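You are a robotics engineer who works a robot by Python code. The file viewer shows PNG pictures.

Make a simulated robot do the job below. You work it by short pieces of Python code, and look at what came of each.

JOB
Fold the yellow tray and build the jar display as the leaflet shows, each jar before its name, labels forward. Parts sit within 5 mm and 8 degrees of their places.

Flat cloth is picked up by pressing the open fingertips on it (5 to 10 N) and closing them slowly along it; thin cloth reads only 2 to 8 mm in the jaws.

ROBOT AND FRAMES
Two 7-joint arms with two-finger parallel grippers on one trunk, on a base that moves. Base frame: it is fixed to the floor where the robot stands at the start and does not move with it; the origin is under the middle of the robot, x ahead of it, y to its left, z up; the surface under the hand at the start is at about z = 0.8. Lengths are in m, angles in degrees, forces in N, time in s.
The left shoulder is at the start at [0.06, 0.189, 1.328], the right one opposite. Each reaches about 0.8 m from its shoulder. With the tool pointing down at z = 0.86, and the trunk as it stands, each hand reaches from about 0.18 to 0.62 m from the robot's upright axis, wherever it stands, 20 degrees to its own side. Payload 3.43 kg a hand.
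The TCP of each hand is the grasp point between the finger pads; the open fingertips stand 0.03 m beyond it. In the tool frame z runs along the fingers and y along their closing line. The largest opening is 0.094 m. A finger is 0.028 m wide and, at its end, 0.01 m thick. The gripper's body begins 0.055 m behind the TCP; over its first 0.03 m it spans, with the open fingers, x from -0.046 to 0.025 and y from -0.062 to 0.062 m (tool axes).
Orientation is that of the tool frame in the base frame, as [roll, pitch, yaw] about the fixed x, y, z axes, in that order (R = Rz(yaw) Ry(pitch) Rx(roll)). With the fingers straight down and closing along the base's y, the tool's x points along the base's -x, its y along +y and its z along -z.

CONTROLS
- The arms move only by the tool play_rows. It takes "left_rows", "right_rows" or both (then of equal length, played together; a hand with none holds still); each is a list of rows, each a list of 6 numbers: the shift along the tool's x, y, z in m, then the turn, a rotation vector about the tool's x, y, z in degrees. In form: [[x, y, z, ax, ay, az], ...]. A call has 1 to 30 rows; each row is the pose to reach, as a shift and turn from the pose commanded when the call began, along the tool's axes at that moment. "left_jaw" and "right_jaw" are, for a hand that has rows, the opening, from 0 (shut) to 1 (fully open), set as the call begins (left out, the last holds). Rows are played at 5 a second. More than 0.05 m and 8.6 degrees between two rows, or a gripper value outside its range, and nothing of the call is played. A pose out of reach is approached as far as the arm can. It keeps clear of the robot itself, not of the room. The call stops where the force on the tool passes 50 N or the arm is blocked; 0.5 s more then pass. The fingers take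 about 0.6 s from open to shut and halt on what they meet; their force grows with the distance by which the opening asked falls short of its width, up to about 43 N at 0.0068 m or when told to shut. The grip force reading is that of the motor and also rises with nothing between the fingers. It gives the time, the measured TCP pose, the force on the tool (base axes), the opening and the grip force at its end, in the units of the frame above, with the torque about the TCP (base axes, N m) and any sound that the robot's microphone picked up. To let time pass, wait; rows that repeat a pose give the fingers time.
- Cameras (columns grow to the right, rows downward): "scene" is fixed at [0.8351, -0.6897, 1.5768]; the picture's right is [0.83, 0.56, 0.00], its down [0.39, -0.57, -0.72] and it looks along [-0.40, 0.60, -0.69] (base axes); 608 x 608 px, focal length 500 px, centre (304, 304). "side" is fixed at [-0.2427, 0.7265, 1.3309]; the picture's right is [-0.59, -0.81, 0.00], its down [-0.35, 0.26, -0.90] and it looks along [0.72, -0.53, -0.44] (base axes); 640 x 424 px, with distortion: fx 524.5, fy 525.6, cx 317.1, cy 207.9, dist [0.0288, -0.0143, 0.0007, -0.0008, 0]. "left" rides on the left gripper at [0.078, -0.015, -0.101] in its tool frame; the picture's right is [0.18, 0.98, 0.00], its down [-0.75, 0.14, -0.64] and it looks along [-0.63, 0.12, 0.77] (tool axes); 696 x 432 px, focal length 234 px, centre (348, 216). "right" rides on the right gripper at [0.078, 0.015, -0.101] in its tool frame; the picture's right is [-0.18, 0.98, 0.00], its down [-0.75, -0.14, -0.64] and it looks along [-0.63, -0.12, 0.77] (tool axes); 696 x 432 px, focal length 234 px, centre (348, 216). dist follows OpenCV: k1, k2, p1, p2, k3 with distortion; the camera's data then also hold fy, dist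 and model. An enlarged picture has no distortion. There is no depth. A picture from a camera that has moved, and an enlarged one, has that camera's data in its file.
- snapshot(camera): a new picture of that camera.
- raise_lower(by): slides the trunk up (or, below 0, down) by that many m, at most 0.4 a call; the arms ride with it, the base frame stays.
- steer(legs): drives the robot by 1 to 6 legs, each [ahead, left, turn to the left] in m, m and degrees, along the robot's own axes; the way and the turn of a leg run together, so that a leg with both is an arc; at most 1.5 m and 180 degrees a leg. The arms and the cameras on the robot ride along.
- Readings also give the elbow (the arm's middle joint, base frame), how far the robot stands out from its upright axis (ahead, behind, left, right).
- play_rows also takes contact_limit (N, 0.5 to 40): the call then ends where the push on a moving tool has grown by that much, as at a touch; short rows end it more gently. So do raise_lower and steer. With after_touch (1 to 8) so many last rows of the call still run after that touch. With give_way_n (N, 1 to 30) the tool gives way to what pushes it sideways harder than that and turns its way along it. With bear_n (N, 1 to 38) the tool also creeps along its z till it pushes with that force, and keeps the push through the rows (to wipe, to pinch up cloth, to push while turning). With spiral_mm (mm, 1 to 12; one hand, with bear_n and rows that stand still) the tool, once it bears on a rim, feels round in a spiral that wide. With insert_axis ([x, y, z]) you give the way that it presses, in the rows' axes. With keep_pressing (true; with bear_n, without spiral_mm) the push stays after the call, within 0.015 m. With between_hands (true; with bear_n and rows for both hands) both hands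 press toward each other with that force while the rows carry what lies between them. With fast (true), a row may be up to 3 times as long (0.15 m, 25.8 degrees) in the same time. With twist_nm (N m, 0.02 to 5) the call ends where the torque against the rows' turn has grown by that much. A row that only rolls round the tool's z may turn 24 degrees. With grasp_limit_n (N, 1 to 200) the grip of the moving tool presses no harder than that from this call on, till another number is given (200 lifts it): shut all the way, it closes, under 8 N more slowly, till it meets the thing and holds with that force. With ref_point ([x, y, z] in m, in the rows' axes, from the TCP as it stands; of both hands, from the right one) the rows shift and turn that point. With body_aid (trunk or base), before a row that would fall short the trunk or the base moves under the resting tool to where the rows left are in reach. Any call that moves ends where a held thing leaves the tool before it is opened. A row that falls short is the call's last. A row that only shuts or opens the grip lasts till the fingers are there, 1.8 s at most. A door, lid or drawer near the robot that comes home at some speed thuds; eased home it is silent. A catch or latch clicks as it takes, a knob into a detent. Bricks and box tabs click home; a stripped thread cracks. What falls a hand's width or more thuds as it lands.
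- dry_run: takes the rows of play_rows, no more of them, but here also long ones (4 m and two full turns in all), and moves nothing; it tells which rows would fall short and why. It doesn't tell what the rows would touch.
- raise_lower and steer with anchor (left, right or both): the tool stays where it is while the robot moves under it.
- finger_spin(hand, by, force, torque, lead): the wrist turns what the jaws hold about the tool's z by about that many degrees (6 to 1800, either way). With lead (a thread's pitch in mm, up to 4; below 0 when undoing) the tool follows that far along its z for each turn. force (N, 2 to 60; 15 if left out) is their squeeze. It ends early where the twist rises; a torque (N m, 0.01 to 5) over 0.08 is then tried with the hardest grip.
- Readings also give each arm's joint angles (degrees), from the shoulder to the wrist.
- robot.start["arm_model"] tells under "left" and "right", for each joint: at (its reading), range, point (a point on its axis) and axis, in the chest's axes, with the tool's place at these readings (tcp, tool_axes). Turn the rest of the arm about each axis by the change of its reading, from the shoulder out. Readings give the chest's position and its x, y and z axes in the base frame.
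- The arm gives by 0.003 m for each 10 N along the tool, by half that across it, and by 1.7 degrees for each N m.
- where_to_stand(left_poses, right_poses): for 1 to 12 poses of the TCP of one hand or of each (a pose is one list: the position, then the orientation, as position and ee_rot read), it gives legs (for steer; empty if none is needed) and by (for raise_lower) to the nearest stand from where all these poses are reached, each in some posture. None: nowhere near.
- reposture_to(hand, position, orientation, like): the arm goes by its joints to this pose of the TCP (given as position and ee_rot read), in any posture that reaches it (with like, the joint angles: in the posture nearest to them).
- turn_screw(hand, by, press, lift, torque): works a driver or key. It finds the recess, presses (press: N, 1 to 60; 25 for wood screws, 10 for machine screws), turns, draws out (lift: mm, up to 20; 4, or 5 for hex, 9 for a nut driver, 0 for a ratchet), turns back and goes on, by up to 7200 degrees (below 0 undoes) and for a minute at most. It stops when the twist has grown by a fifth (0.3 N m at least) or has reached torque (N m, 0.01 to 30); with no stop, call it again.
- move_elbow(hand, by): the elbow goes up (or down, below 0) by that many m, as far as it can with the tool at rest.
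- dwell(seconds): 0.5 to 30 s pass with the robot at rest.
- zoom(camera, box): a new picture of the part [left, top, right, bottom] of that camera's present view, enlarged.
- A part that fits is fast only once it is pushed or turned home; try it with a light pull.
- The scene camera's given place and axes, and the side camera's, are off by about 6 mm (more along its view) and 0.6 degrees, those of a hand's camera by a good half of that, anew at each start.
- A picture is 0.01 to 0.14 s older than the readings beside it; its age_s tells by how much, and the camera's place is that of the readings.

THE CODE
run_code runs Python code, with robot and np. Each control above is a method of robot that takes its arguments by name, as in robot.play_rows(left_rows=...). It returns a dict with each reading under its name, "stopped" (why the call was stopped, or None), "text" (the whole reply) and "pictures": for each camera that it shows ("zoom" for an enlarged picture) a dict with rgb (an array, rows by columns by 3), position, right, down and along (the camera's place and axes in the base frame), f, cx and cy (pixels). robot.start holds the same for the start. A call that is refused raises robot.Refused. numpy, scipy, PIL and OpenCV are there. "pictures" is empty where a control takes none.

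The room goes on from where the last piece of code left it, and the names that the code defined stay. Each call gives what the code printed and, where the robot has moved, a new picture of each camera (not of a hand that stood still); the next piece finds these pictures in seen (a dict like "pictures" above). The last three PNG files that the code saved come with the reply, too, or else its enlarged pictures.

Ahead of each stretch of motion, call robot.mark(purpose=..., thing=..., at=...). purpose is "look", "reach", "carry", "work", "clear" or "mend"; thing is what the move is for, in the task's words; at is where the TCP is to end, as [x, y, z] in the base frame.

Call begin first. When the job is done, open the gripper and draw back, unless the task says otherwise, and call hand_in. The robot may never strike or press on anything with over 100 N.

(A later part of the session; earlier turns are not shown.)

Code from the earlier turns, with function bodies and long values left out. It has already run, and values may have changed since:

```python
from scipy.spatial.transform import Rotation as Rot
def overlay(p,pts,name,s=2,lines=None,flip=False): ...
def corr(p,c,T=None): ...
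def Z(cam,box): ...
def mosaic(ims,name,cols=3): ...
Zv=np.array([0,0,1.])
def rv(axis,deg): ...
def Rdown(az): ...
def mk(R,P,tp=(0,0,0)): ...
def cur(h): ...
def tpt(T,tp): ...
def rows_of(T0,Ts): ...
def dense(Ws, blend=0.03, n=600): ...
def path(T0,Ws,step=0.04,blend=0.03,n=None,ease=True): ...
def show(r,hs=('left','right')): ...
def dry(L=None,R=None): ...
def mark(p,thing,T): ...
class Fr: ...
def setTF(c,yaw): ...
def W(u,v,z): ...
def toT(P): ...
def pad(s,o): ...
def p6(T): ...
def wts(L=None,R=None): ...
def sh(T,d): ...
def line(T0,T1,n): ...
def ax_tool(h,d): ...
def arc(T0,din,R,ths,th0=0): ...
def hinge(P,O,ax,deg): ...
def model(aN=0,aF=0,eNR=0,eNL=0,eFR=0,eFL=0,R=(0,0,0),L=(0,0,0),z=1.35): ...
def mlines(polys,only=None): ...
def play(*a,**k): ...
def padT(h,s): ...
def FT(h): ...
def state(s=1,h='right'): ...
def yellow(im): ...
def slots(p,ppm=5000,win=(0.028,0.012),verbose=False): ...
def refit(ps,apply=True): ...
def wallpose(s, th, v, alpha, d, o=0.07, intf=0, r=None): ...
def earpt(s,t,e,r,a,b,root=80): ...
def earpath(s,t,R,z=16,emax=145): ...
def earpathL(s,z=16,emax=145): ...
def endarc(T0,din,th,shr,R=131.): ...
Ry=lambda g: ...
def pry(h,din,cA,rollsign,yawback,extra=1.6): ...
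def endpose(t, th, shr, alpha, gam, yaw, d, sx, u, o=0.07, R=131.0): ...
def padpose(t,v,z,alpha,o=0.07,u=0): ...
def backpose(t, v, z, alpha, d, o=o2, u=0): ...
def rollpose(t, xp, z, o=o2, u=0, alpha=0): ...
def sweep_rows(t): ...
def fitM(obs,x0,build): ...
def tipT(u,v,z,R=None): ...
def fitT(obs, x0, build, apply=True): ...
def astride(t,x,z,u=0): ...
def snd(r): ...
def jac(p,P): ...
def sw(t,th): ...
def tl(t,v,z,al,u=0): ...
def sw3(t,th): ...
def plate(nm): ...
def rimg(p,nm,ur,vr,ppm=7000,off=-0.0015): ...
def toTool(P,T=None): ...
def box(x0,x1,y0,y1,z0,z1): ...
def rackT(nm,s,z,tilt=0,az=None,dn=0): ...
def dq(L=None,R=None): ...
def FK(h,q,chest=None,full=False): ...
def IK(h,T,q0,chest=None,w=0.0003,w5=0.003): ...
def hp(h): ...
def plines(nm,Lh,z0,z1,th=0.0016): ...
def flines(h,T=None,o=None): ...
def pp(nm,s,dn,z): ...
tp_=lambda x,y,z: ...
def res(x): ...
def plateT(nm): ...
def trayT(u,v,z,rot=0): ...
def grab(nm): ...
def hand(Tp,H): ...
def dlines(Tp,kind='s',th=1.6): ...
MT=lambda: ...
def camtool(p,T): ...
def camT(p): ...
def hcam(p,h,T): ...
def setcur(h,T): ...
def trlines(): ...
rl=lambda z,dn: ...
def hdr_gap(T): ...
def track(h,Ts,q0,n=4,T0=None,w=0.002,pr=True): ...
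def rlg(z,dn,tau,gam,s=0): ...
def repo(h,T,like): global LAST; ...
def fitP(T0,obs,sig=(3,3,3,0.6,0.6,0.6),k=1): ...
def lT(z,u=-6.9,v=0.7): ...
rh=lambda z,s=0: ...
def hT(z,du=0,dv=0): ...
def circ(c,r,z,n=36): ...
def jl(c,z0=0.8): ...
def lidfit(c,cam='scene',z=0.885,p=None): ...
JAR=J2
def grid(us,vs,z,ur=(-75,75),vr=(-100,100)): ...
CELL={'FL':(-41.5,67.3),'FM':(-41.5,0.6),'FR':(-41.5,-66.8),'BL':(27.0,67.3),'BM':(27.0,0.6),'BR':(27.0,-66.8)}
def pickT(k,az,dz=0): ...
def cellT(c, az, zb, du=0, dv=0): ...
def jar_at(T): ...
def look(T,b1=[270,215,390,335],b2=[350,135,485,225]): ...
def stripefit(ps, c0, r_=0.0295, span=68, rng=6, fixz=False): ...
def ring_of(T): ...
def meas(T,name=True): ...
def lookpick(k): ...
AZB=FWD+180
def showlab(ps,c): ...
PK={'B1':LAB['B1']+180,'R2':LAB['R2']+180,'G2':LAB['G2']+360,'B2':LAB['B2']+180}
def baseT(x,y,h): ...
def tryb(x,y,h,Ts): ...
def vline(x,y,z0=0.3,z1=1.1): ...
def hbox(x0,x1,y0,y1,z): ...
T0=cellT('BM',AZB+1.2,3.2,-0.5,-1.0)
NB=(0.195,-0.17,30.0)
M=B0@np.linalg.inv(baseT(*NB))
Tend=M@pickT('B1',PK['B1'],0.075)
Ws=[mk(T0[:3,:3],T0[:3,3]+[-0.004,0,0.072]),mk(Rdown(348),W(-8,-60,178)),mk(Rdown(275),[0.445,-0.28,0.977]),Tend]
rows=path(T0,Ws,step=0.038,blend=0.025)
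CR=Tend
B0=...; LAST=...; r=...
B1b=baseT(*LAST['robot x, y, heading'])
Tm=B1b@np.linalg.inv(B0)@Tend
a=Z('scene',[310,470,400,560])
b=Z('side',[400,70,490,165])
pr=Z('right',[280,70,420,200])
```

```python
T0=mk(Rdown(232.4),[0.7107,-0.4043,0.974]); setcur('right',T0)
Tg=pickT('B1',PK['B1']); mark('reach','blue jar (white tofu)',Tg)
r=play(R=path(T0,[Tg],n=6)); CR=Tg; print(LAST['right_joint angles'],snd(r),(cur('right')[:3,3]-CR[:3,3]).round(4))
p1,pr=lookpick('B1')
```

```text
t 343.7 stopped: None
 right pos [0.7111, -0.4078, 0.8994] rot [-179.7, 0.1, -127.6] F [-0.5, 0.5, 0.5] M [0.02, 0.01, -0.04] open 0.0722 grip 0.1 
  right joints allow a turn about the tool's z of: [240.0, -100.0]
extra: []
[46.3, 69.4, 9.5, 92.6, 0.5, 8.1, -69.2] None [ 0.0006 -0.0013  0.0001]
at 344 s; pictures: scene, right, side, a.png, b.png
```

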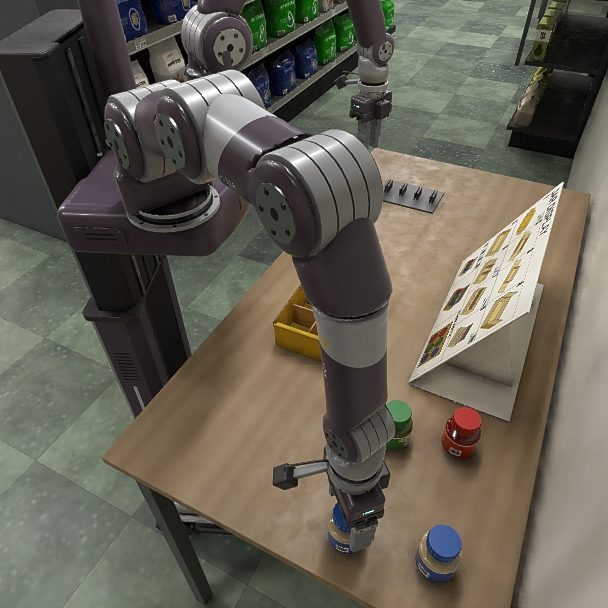

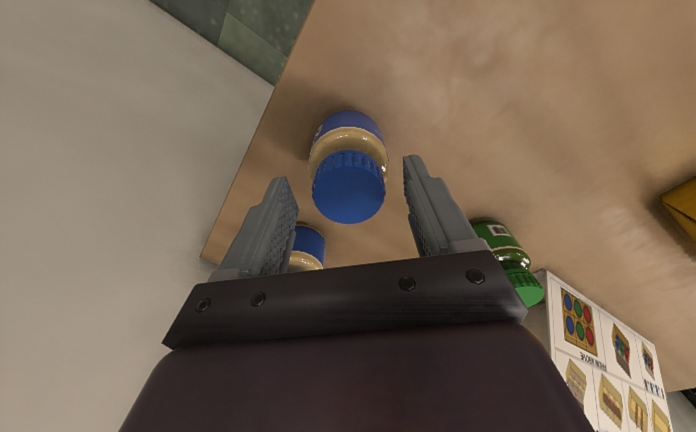

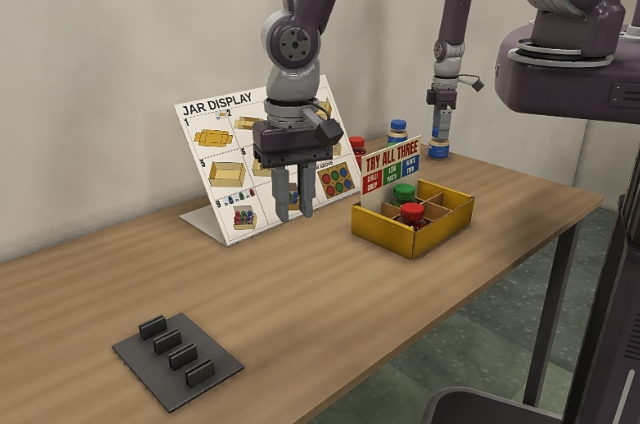

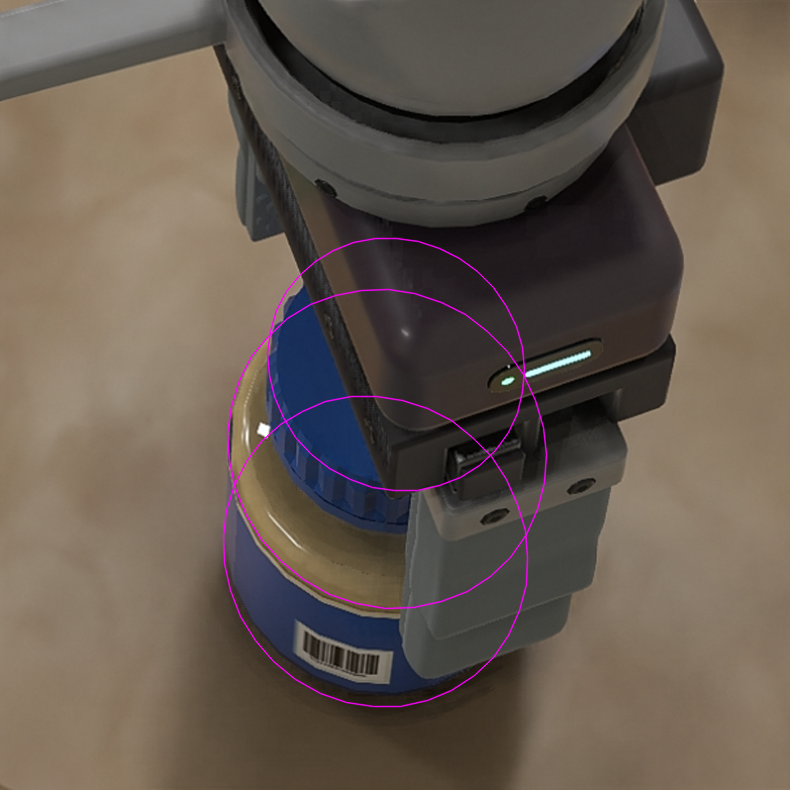

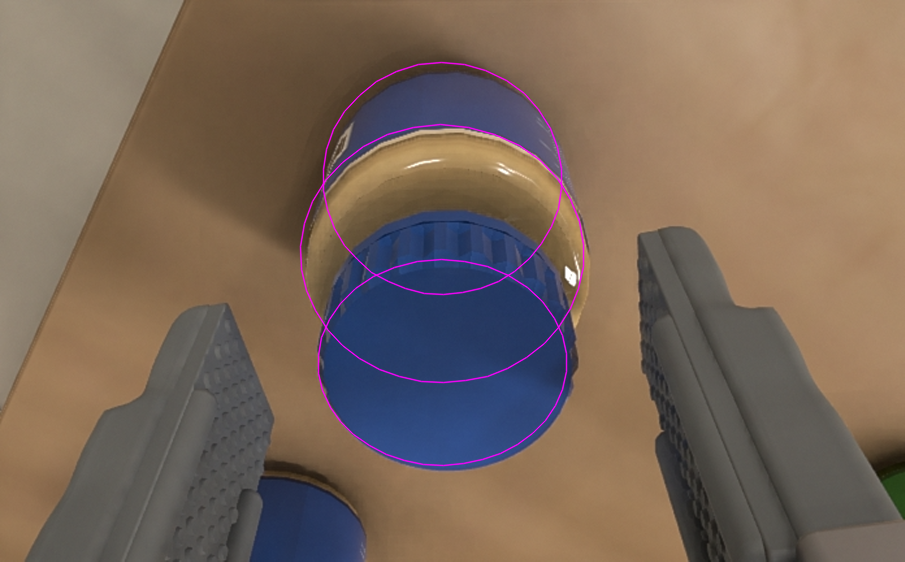

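```python
setcur('right',CR); r=play(R=[CR]*6,rj=0.0); print(snd(r)); setcur('right',CR); T0=CR
def maxstep(T0,rows):
    Ts=[T0]+rows
    return max(np.linalg.norm(a[:3,3]-b[:3,3]) for a,b in zip(Ts,Ts[1:])).round(3), max(np.degrees(Rot.from_matrix(a[:3,:3].T@b[:3,:3]).magnitude()) for a,b in zip(Ts,Ts[1:])).round(1)
if 0.042<LAST['right_opening']<0.049:
    Th=cellT('BR',AZB,72,-4,0)
    Ws=[pickT('B1',PK['B1'],0.085),mk(Rdown(AZB-16),W(8,-140,92+99.3)),cellT('BR',AZB,92,-12,0),Th]
    rows=path(T0,Ws,n=26,blend=0.025); t=dq(R=rows); print(len(rows),maxstep(T0,rows),t)
    print(np.round([list(toT(t[:3,3]))+[np.degrees(np.arctan2(t[1,0],t[0,0]))] for t in rows],0)[-9:])
    if t.startswith('every'):
        mark('carry','blue jar (white tofu)',cellT('BR',AZB,2.7))
        r=play(R=rows); CR=Th; print(LAST['right_joint angles'],snd(r))
        d,c,ps=meas(CR); print('hand',toT(cur('right')[:3,3])-toT(CR[:3,3])); showlab(ps,c)
```

```text
t 346.1 stopped: None
 right pos [0.711, -0.4075, 0.899] rot [-179.8, 0.1, -127.6] F [-0.2, 0.4, -0.3] M [-0.02, -0.01, -0.01] open 0.0452 grip 24.9 
  right joints allow a turn about the tool's z of: [240.0, -100.0]
extra: []
None
26 (np.float64(0.033), np.float64(6.4)) every row is in reach
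[[  49. -196.  190.  -33.]
 [  39. -181.  190.  -26.]
 [  28. -167.  191.  -20.]
 [  18. -153.  191.  -13.]
 [  10. -135.  191.   -7.]
 [  11. -108.  191.   -1.]
 [  14.  -79.  191.    6.]
 [  19.  -67.  182.    8.]
 [  23.  -67.  171.    8.]]
t 351.8 stopped: None
 right pos [0.4796, -0.0939, 0.9698] rot [179.9, -0.1, 7.8] F [-0.1, 0.1, -2.0] M [0.0, 0.01, 0.01] open 0.0452 grip 24.5 
  right joints allow a turn about the tool's z of: [300.0, -40.0]
extra: []
[-26.0, 44.3, 27.9, 121.0, 1.3, -13.3, -133.2] None
ring [ 23.5 -65.6 116.2] offset u,v,z [ 0.5  1.2 -2.2] score 33.1
hand [ 0.7  1.8 -1.5]
at 352 s; pictures: scene, right, side, a.png, b.png, c.png
```

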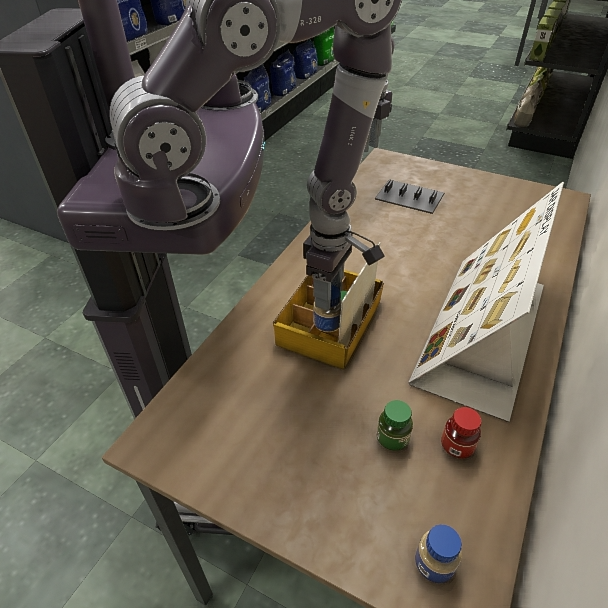

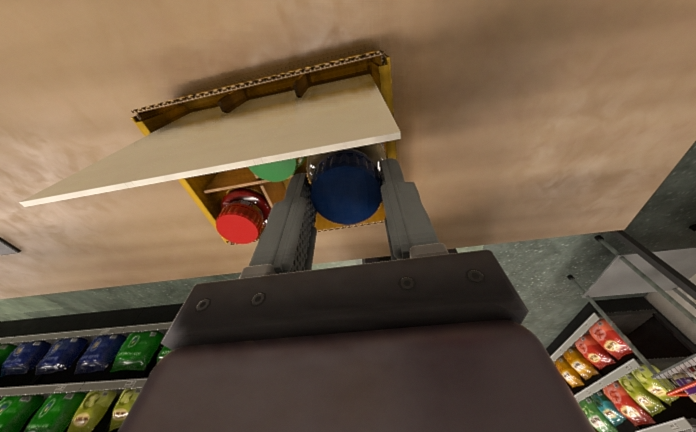

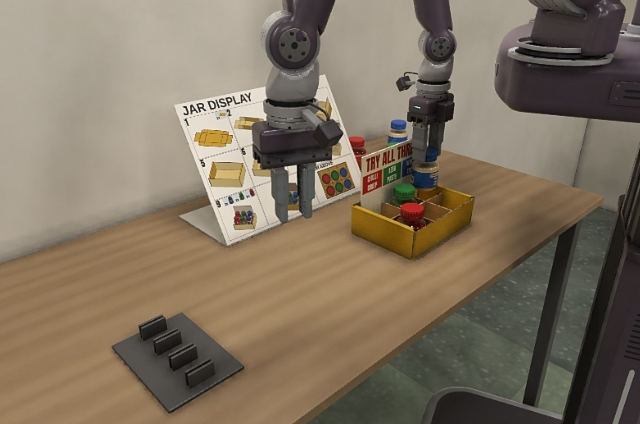

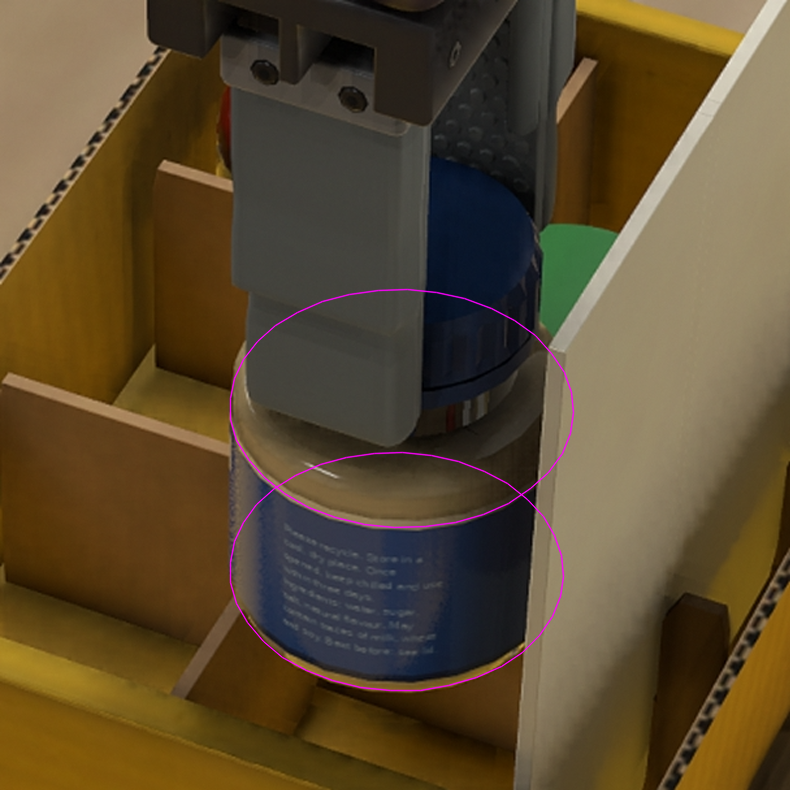

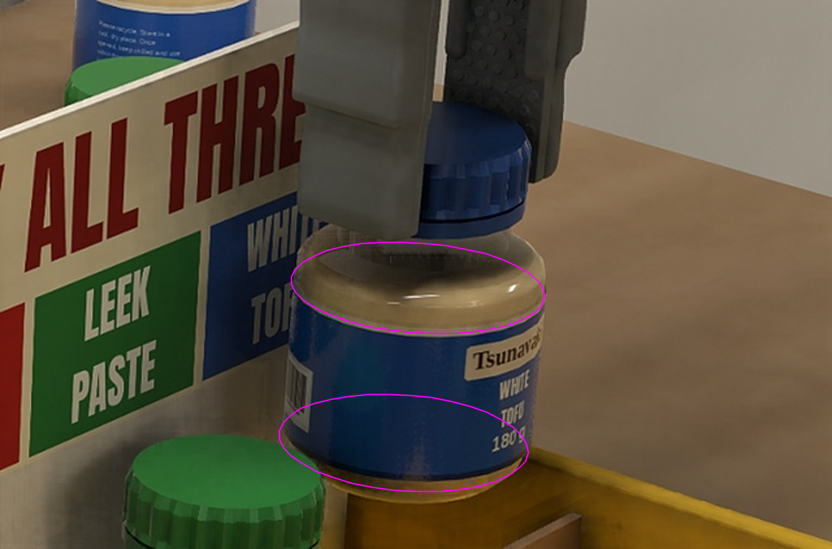

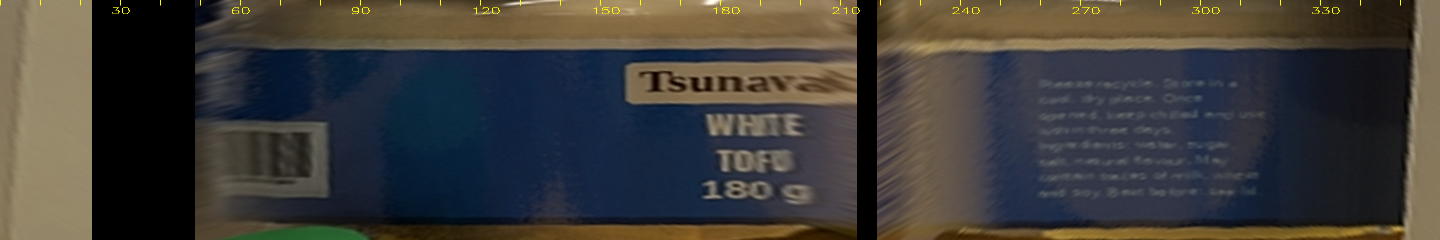

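```python
setcur('right',CR); du,dv=-0.6,-1.0; az=AZB+0.3
zs=[70,66,61,55,45,35,25,16,10,6,3,1,0]
r=play(R=[cellT('BR',az,z,du,dv) for z in zs],contact_limit=5); print(snd(r))
print(toT(cur('right')[:3,3])-toT(cellT('BR',az,2.7)[:3,3]))
p1,p2=look(cellT('BR',az,2.7),[270,245,390,365],[350,140,485,230])
```

```text
t 355.6 stopped: stopped in row 12 (right hand): the force on the tool changed by as much as was asked; the commanded pose now lies on the row's line, as far along as the tool got
 right pos [0.4822, -0.0942, 0.9033] rot [179.6, 0.0, 8.3] F [0.7, -0.8, -1.1] M [-0.02, 0.01, 0.0] open 0.0452 grip 24.8 
  right joints allow a turn about the tool's z of: [300.0, -30.0] | stopped in row 12 (right hand): the force on the tool changed by as much as was asked; the commanded pose now lies on the row's line, as far along as the tool got
extra: ["stopped in row 12 (right hand): the force on the tool changed by as much as was asked; the commanded pose now lies on the row's line, as far along as the tool got"]
None
[-0.8  1.2  1.3]
at 356 s; pictures: scene, right, side, a.png, b.png
```

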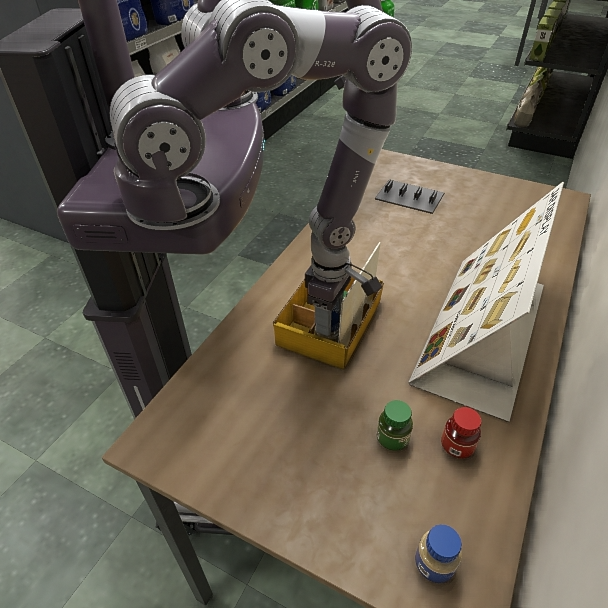

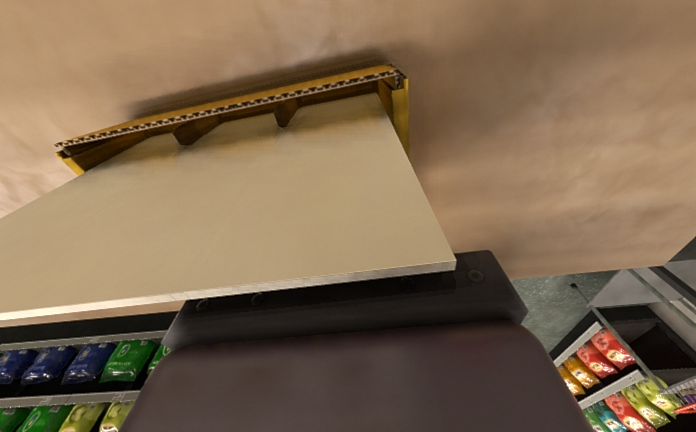

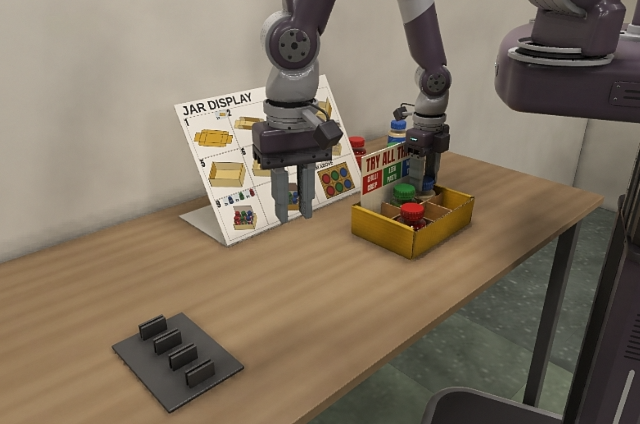

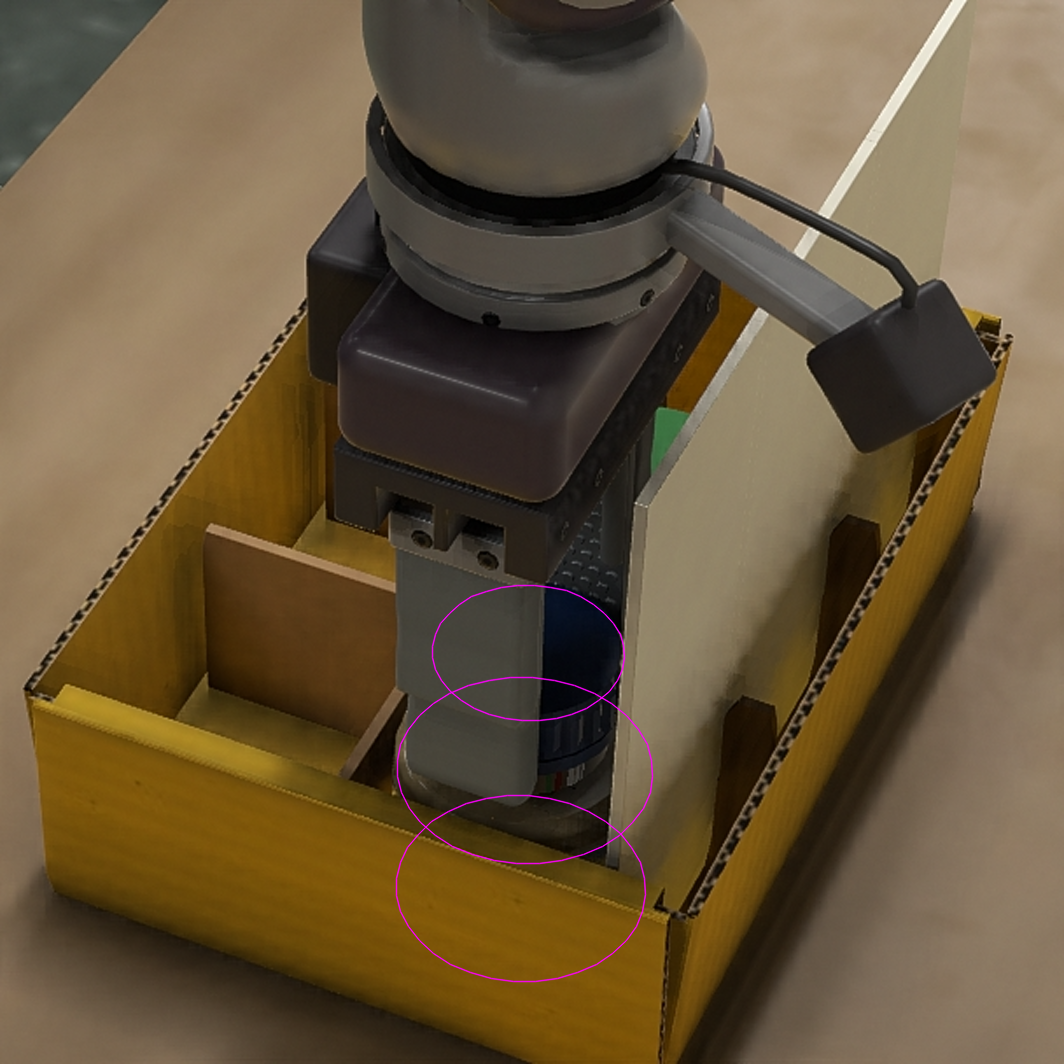

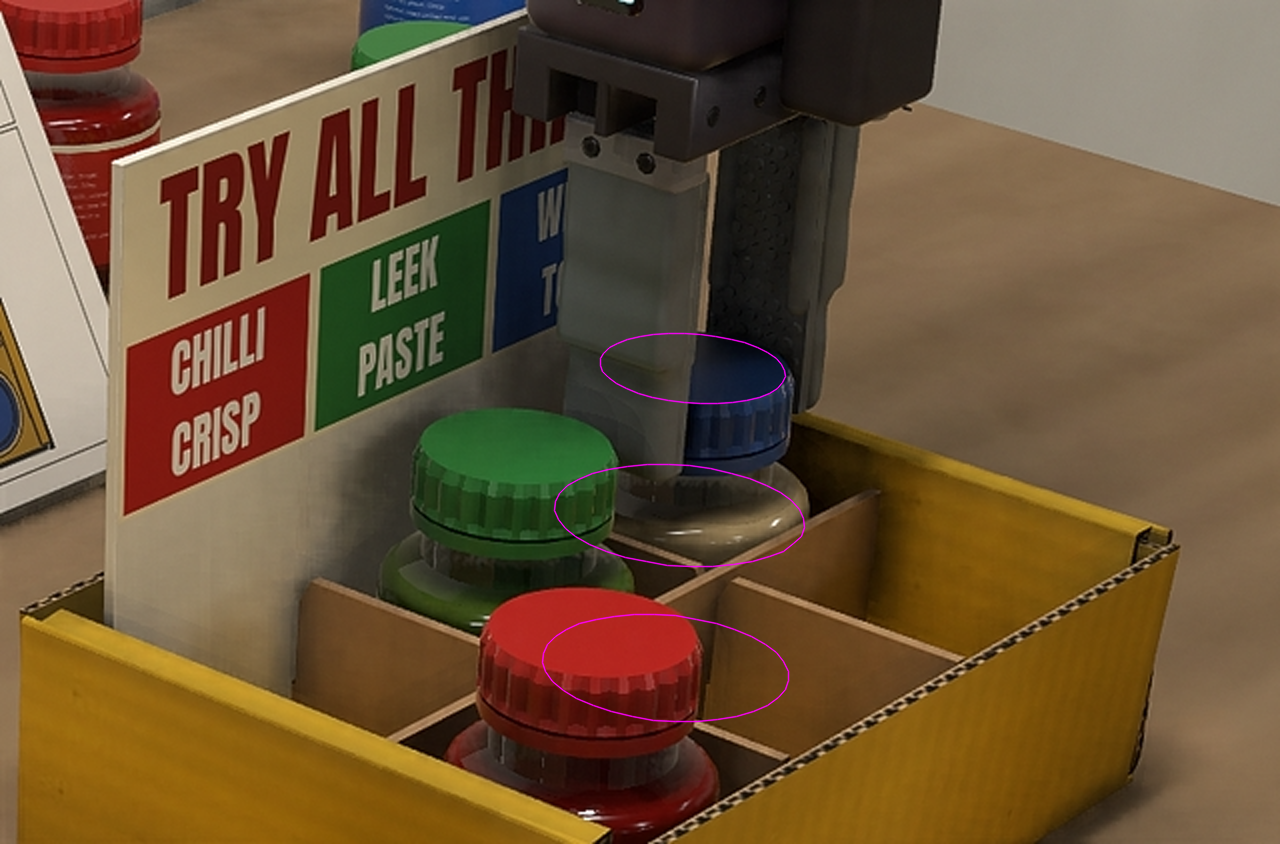

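```python
T0=cellT('BR',AZB+0.3,3.4,-0.5,0.3); setcur('right',T0)
mark('clear','blue jar (white tofu)',mk(T0[:3,:3],T0[:3,3]+[0,0,0.07]))
r=play(R=[T0],rj=0.056); setcur('right',T0)
Th=pickT('R2',PK['R2'],0.04)
Ws=[mk(T0[:3,:3],T0[:3,3]+[-0.004,0,0.068]),mk(Rdown(352),W(24,-135,172)),mk(Rdown(330),W(70,-178,170)),pickT('R2',PK['R2'],0.062),Th]
rows=path(T0,Ws,n=27,blend=0.022); t=dq(R=rows); print(len(rows),maxstep(T0,rows),t)
print(np.round([list(toT(t_[:3,3]))+[np.degrees(np.arctan2(t_[1,0],t_[0,0]))] for t_ in rows],0))
```

```text
t 356.4 stopped: None
 right pos [0.4834, -0.0941, 0.903] rot [179.6, -0.1, 8.3] F [0.0, -0.4, 0.2] M [0.02, -0.02, 0.01] open 0.0563 grip 0.1 
  right joints allow a turn about the tool's z of: [300.0, -30.0]
27 (np.float64(0.03), np.float64(6.5)) every row is in reach
[[  26.  -66.  118.    9.]
 [  24.  -66.  147.    9.]
 [  23.  -77.  170.    6.]
 [  23. -103.  171.   -0.]
 [  25. -129.  172.   -7.]
 [  35. -145.  172.  -13.]
 [  48. -158.  171.  -20.]
 [  62. -170.  170.  -26.]
 [  76. -178.  170.  -32.]
 [  91. -178.  169.  -39.]
 [ 106. -178.  169.  -45.]
 [ 121. -178.  168.  -52.]
 [ 136. -178.  168.  -58.]
 [ 151. -178.  167.  -65.]
 [ 166. -178.  167.  -71.]
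 [ 182. -179.  166.  -78.]
 [ 197. -179.  166.  -84.]
 [ 212. -179.  165.  -90.]
 [ 227. -179.  165.  -97.]
 [ 242. -179.  164. -103.]
 [ 257. -179.  164. -110.]
 [ 272. -179.  163. -116.]
 [ 287. -179.  162. -123.]
 [ 302. -179.  162. -129.]
 [ 318. -179.  162. -136.]
 [ 324. -179.  151. -138.]
 [ 324. -179.  139. -138.]]
at 356 s; pictures: scene, right, side
```

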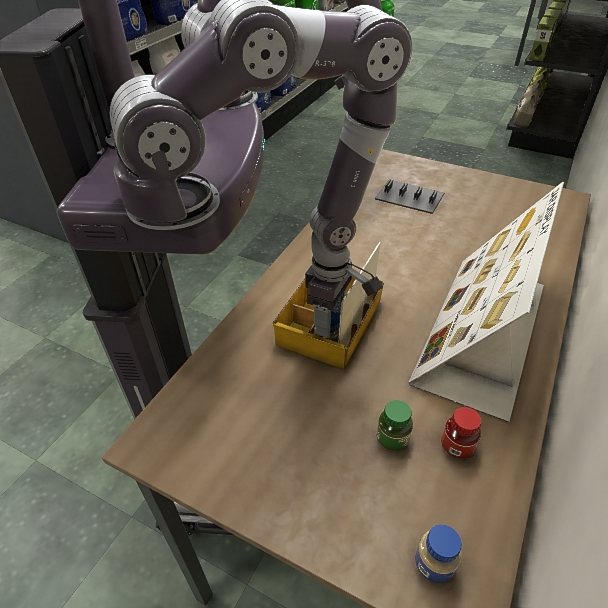

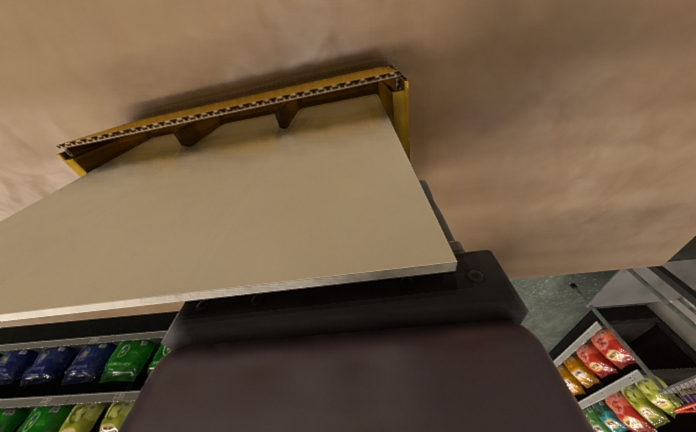

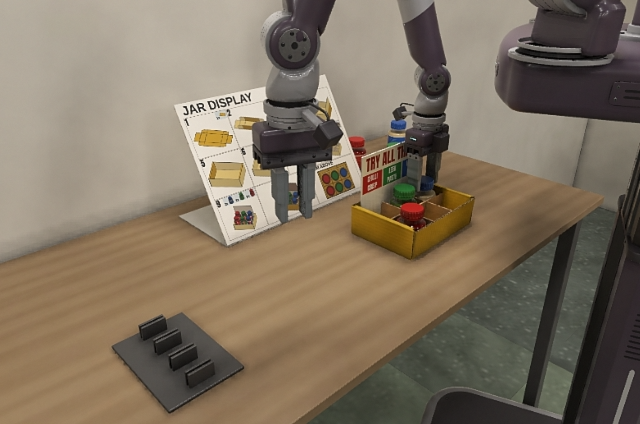

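```python
Ws=[mk(T0[:3,:3],T0[:3,3]+[-0.005,0,0.068]),mk(Rdown(354),W(17,-142,172)),mk(Rdown(330),W(66,-187,170)),pickT('R2',PK['R2'],0.062),Th]
rows=path(T0,Ws,n=27,blend=0.022); t=dq(R=rows); print(len(rows),maxstep(T0,rows),t)
mark('reach','red jar (chilli crisp)',pickT('R2',PK['R2']))
r=play(R=rows); CR=Th; print(LAST['right_joint angles'],snd(r),(cur('right')[:3,3]-CR[:3,3]).round(4))
a=Z('scene',[410,340,530,470]); overlay(a,None,'a.png',1.5,flines('right')+jl(JAR['R2'],0.7993))
pr=Z('right',[260,70,440,230]); overlay(pr,None,'b.png',1.3,jl(JAR['R2'],0.7993))
for c_ in('BM','BR'):
    x,q,e=lidfit(W(*CELL[c_],87),cam='side',z=0.887,p=hp('side')); print(c_,toT(np.array([x[0],x[1],0.887])),x[2],e)
```

```text
27 (np.float64(0.033), np.float64(6.5)) every row is in reach
t 362.3 stopped: None
 right pos [0.7927, -0.1661, 0.9405] rot [-179.8, 0.3, -138.2] F [0.3, -0.2, -0.3] M [0.02, 0.0, 0.01] open 0.0563 grip 0.0 
  right joints allow a turn about the tool's z of: [190.0, -140.0]
extra: []
[13.7, 70.5, 7.7, 74.0, 0.1, 27.5, -25.6] None [-0.0003 -0.0021  0.0012]
BM [28.5 -0.8 87. ] 0.021465929951668804 0.10703970582116515
BR [ 26.3 -68.   87. ] 0.02085334165042386 0.18157454856307204
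at 362 s; pictures: scene, right, side, a.png, b.png
```

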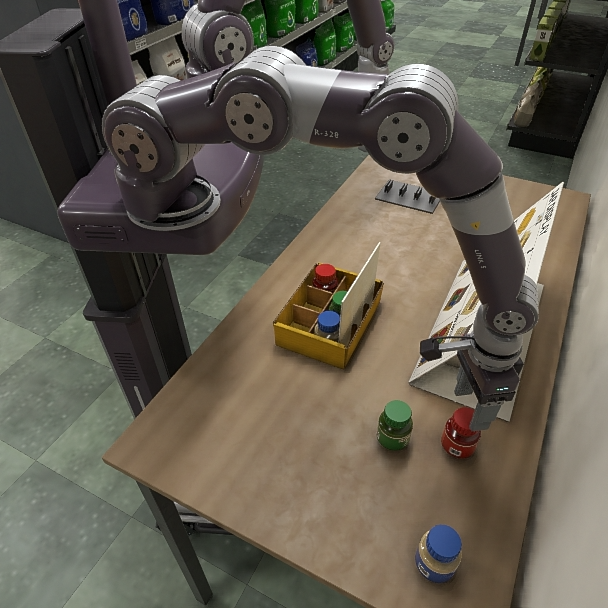

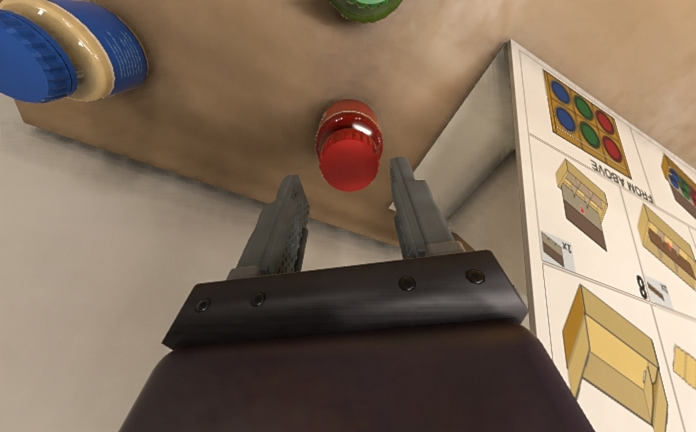

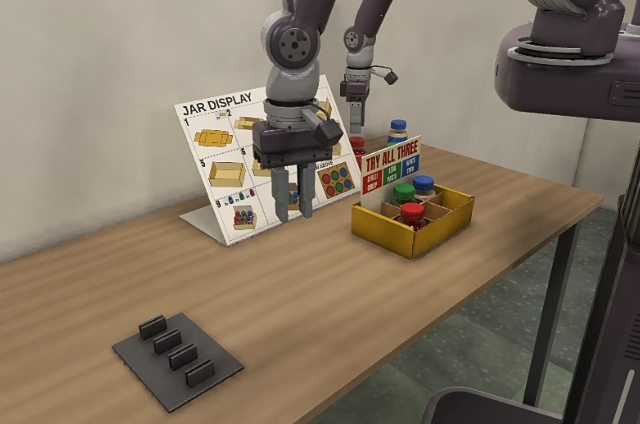

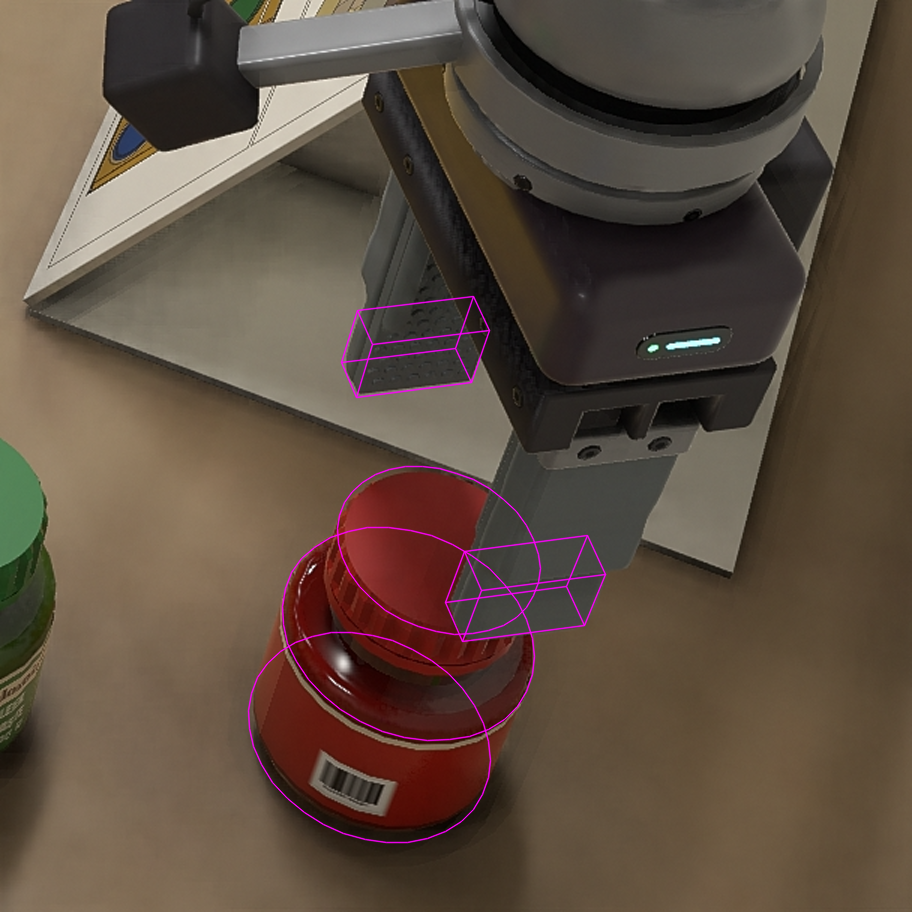

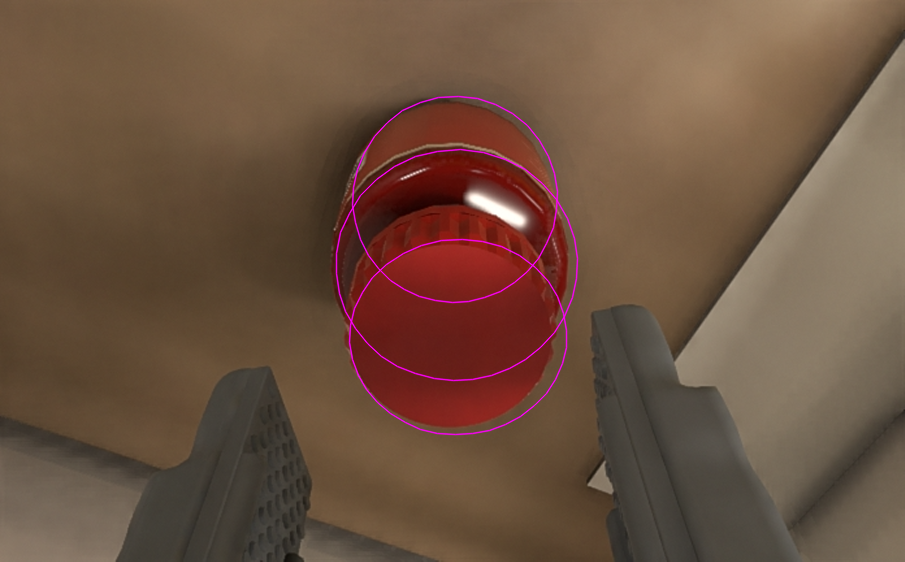

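```python
T0=CR.copy(); T0[:3,3]+=[0,-0.0008,0.0005]; setcur('right',T0)
Tg=pickT('R2',PK['R2'])
r=play(R=path(T0,[Tg],n=5),rj=0.068); CR=Tg; print(LAST['right_joint angles'],snd(r),(cur('right')[:3,3]-CR[:3,3]).round(4))
p1,pr=lookpick('R2')
```

```text
t 363.6 stopped: None
 right pos [0.7925, -0.165, 0.8992] rot [-179.8, 0.2, -138.2] F [0.5, -0.4, 0.0] M [0.02, -0.01, -0.01] open 0.0685 grip 0.0 
  right joints allow a turn about the tool's z of: [190.0, -140.0]
extra: []
[13.5, 77.5, 7.6, 68.1, 0.0, 26.6, -25.3] None [-0.0005 -0.001  -0.0001]
at 364 s; pictures: scene, right, side, a.png, b.png
```

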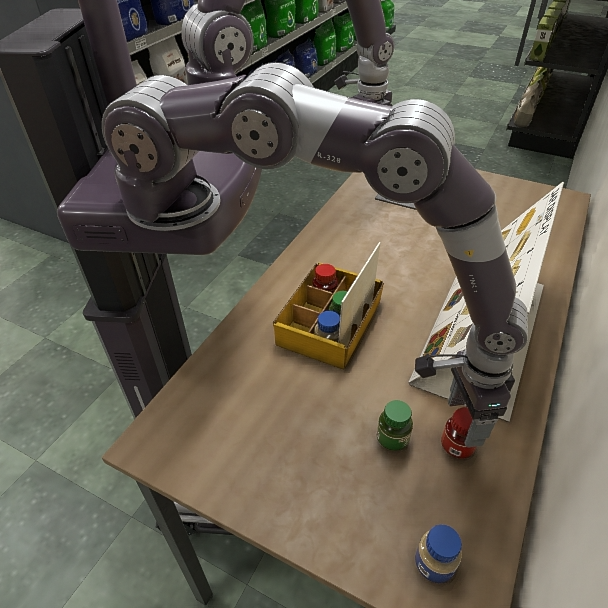

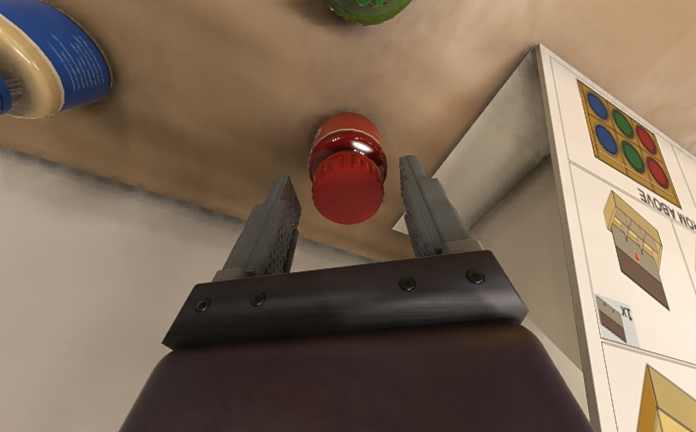

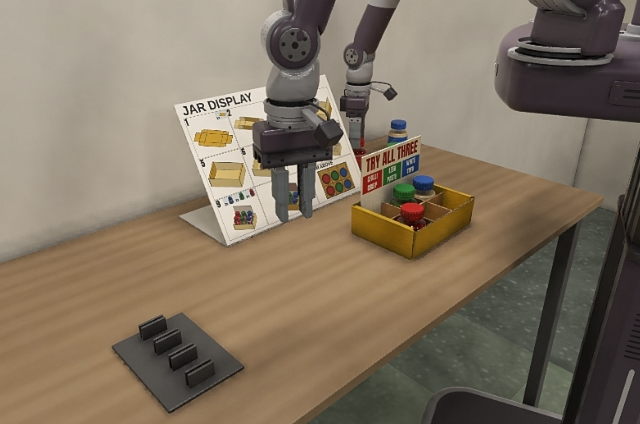

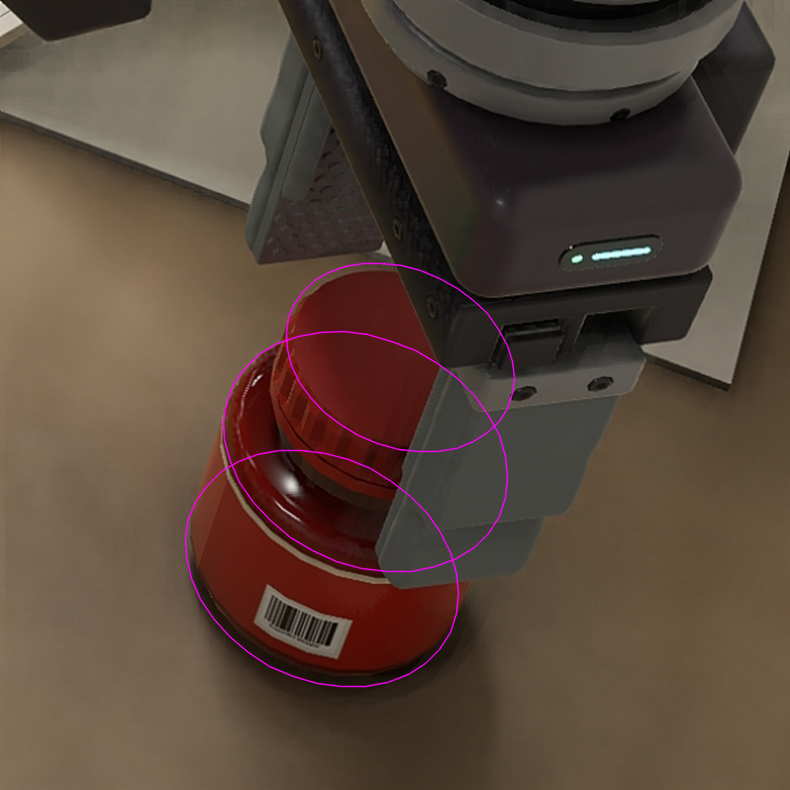

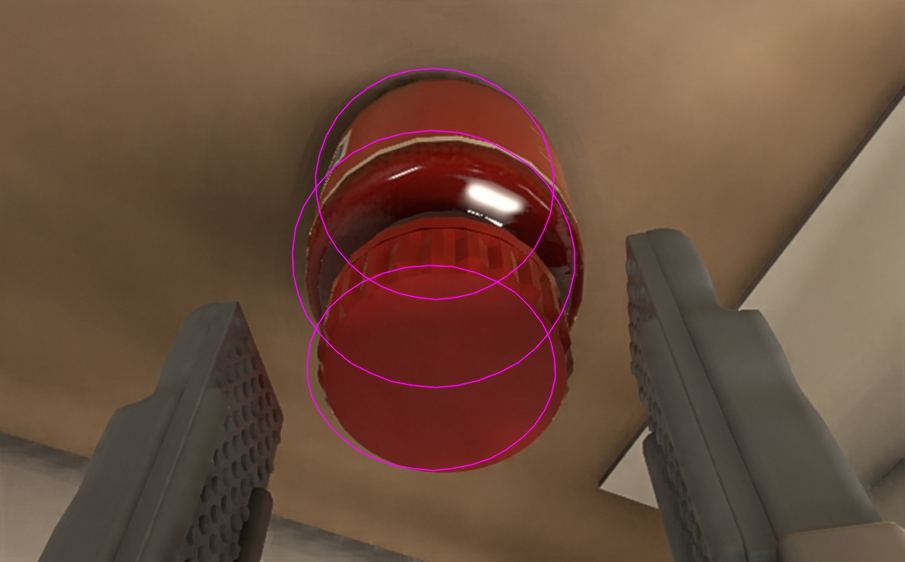

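```python
setcur('right',CR); r=play(R=[CR]*5,rj=0.0); print(snd(r)); setcur('right',CR); T0=CR
Th=cellT('BL',AZB,72,-4,0); zc=108+99.3
Ws=[mk(T0[:3,:3],T0[:3,3]+[-0.006,-0.008,0.106]),mk(Rdown(305),W(68,-182,zc)),mk(Rdown(328),W(8,-128,zc)),cellT('BL',AZB,108,-12,-1),Th]
rows=path(T0,Ws,n=30,blend=0.022); t=dq(R=rows); print(len(rows),maxstep(T0,rows),t)
print(np.round([list(toT(t_[:3,3]))+[np.degrees(np.arctan2(t_[1,0],t_[0,0]))] for t_ in rows],0))
```

```text
t 365.6 stopped: None
 right pos [0.7925, -0.1653, 0.8994] rot [-179.7, 0.3, -138.2] F [0.9, -0.5, -0.6] M [0.05, 0.01, -0.01] open 0.0453 grip 24.1 
  right joints allow a turn about the tool's z of: [190.0, -140.0]
extra: []
None
30 (np.float64(0.035), np.float64(6.1)) every row is in reach
[[ 323. -180.  113. -138.]
 [ 321. -182.  141. -138.]
 [ 319. -184.  176. -138.]
 [ 312. -186.  202. -137.]
 [ 295. -186.  206. -131.]
 [ 277. -186.  206. -125.]
 [ 259. -185.  206. -119.]
 [ 241. -185.  206. -113.]
 [ 223. -185.  206. -107.]
 [ 205. -184.  206. -101.]
 [ 186. -184.  206.  -95.]
 [ 168. -184.  206.  -89.]
 [ 150. -183.  207.  -82.]
 [ 132. -183.  207.  -76.]
 [ 114. -183.  207.  -70.]
 [  96. -182.  207.  -64.]
 [  78. -182.  207.  -58.]
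 [  61. -175.  207.  -52.]
 [  45. -161.  207.  -46.]
 [  29. -147.  207.  -40.]
 [  14. -132.  207.  -34.]
 [   9. -108.  207.  -28.]
 [  10.  -79.  207.  -22.]
 [  11.  -49.  207.  -16.]
 [  12.  -20.  207.  -10.]
 [  13.    9.  207.   -4.]
 [  14.   38.  207.    2.]
 [  16.   63.  202.    8.]
 [  21.   67.  182.    8.]
 [  23.   67.  171.    8.]]
at 366 s; pictures: scene, right, side
```

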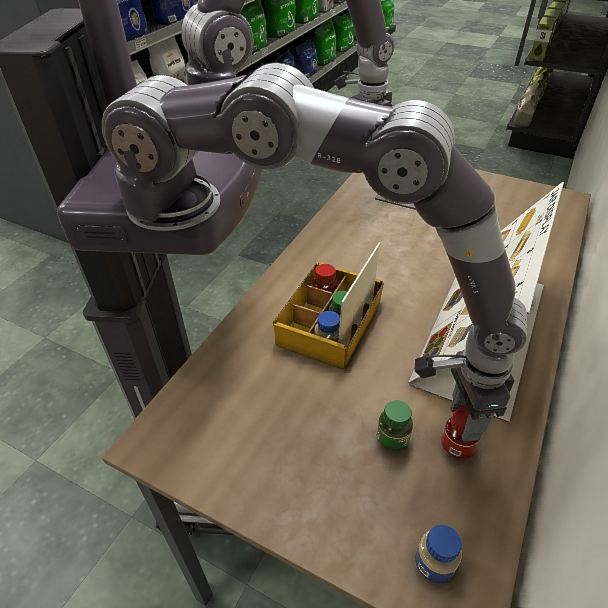

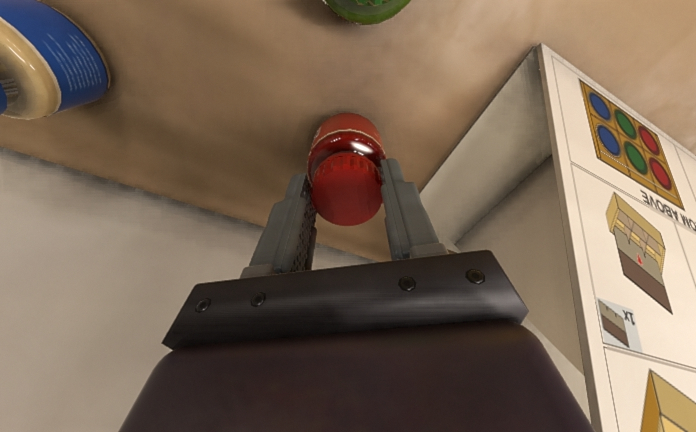

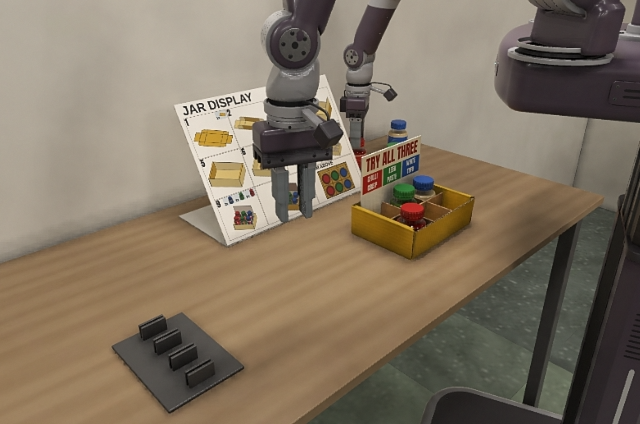

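```python
mark('carry','red jar (chilli crisp)',cellT('BL',AZB,2.7))
r=play(R=rows); CR=Th; print(LAST['right_joint angles'],snd(r))
d,c,ps=meas(CR); print('hand',toT(cur('right')[:3,3])-toT(CR[:3,3])); showlab(ps,c)
```

```text
t 373.1 stopped: None
 right pos [0.4605, 0.0379, 0.9722] rot [179.8, -0.1, 8.2] F [0.4, -0.7, -2.7] M [-0.02, 0.01, 0.01] open 0.0453 grip 24.8 
  right joints allow a turn about the tool's z of: [290.0, -50.0]
extra: []
[-40.5, 43.1, 33.3, 93.0, -0.7, 10.6, -117.1] None
ring [ 21.5  67.6 118.6] offset u,v,z [-1.5  0.3  0.2] score 31.8
hand [0.7 0.9 0.9]
at 373 s; pictures: scene, right, side, a.png, b.png, c.png
```

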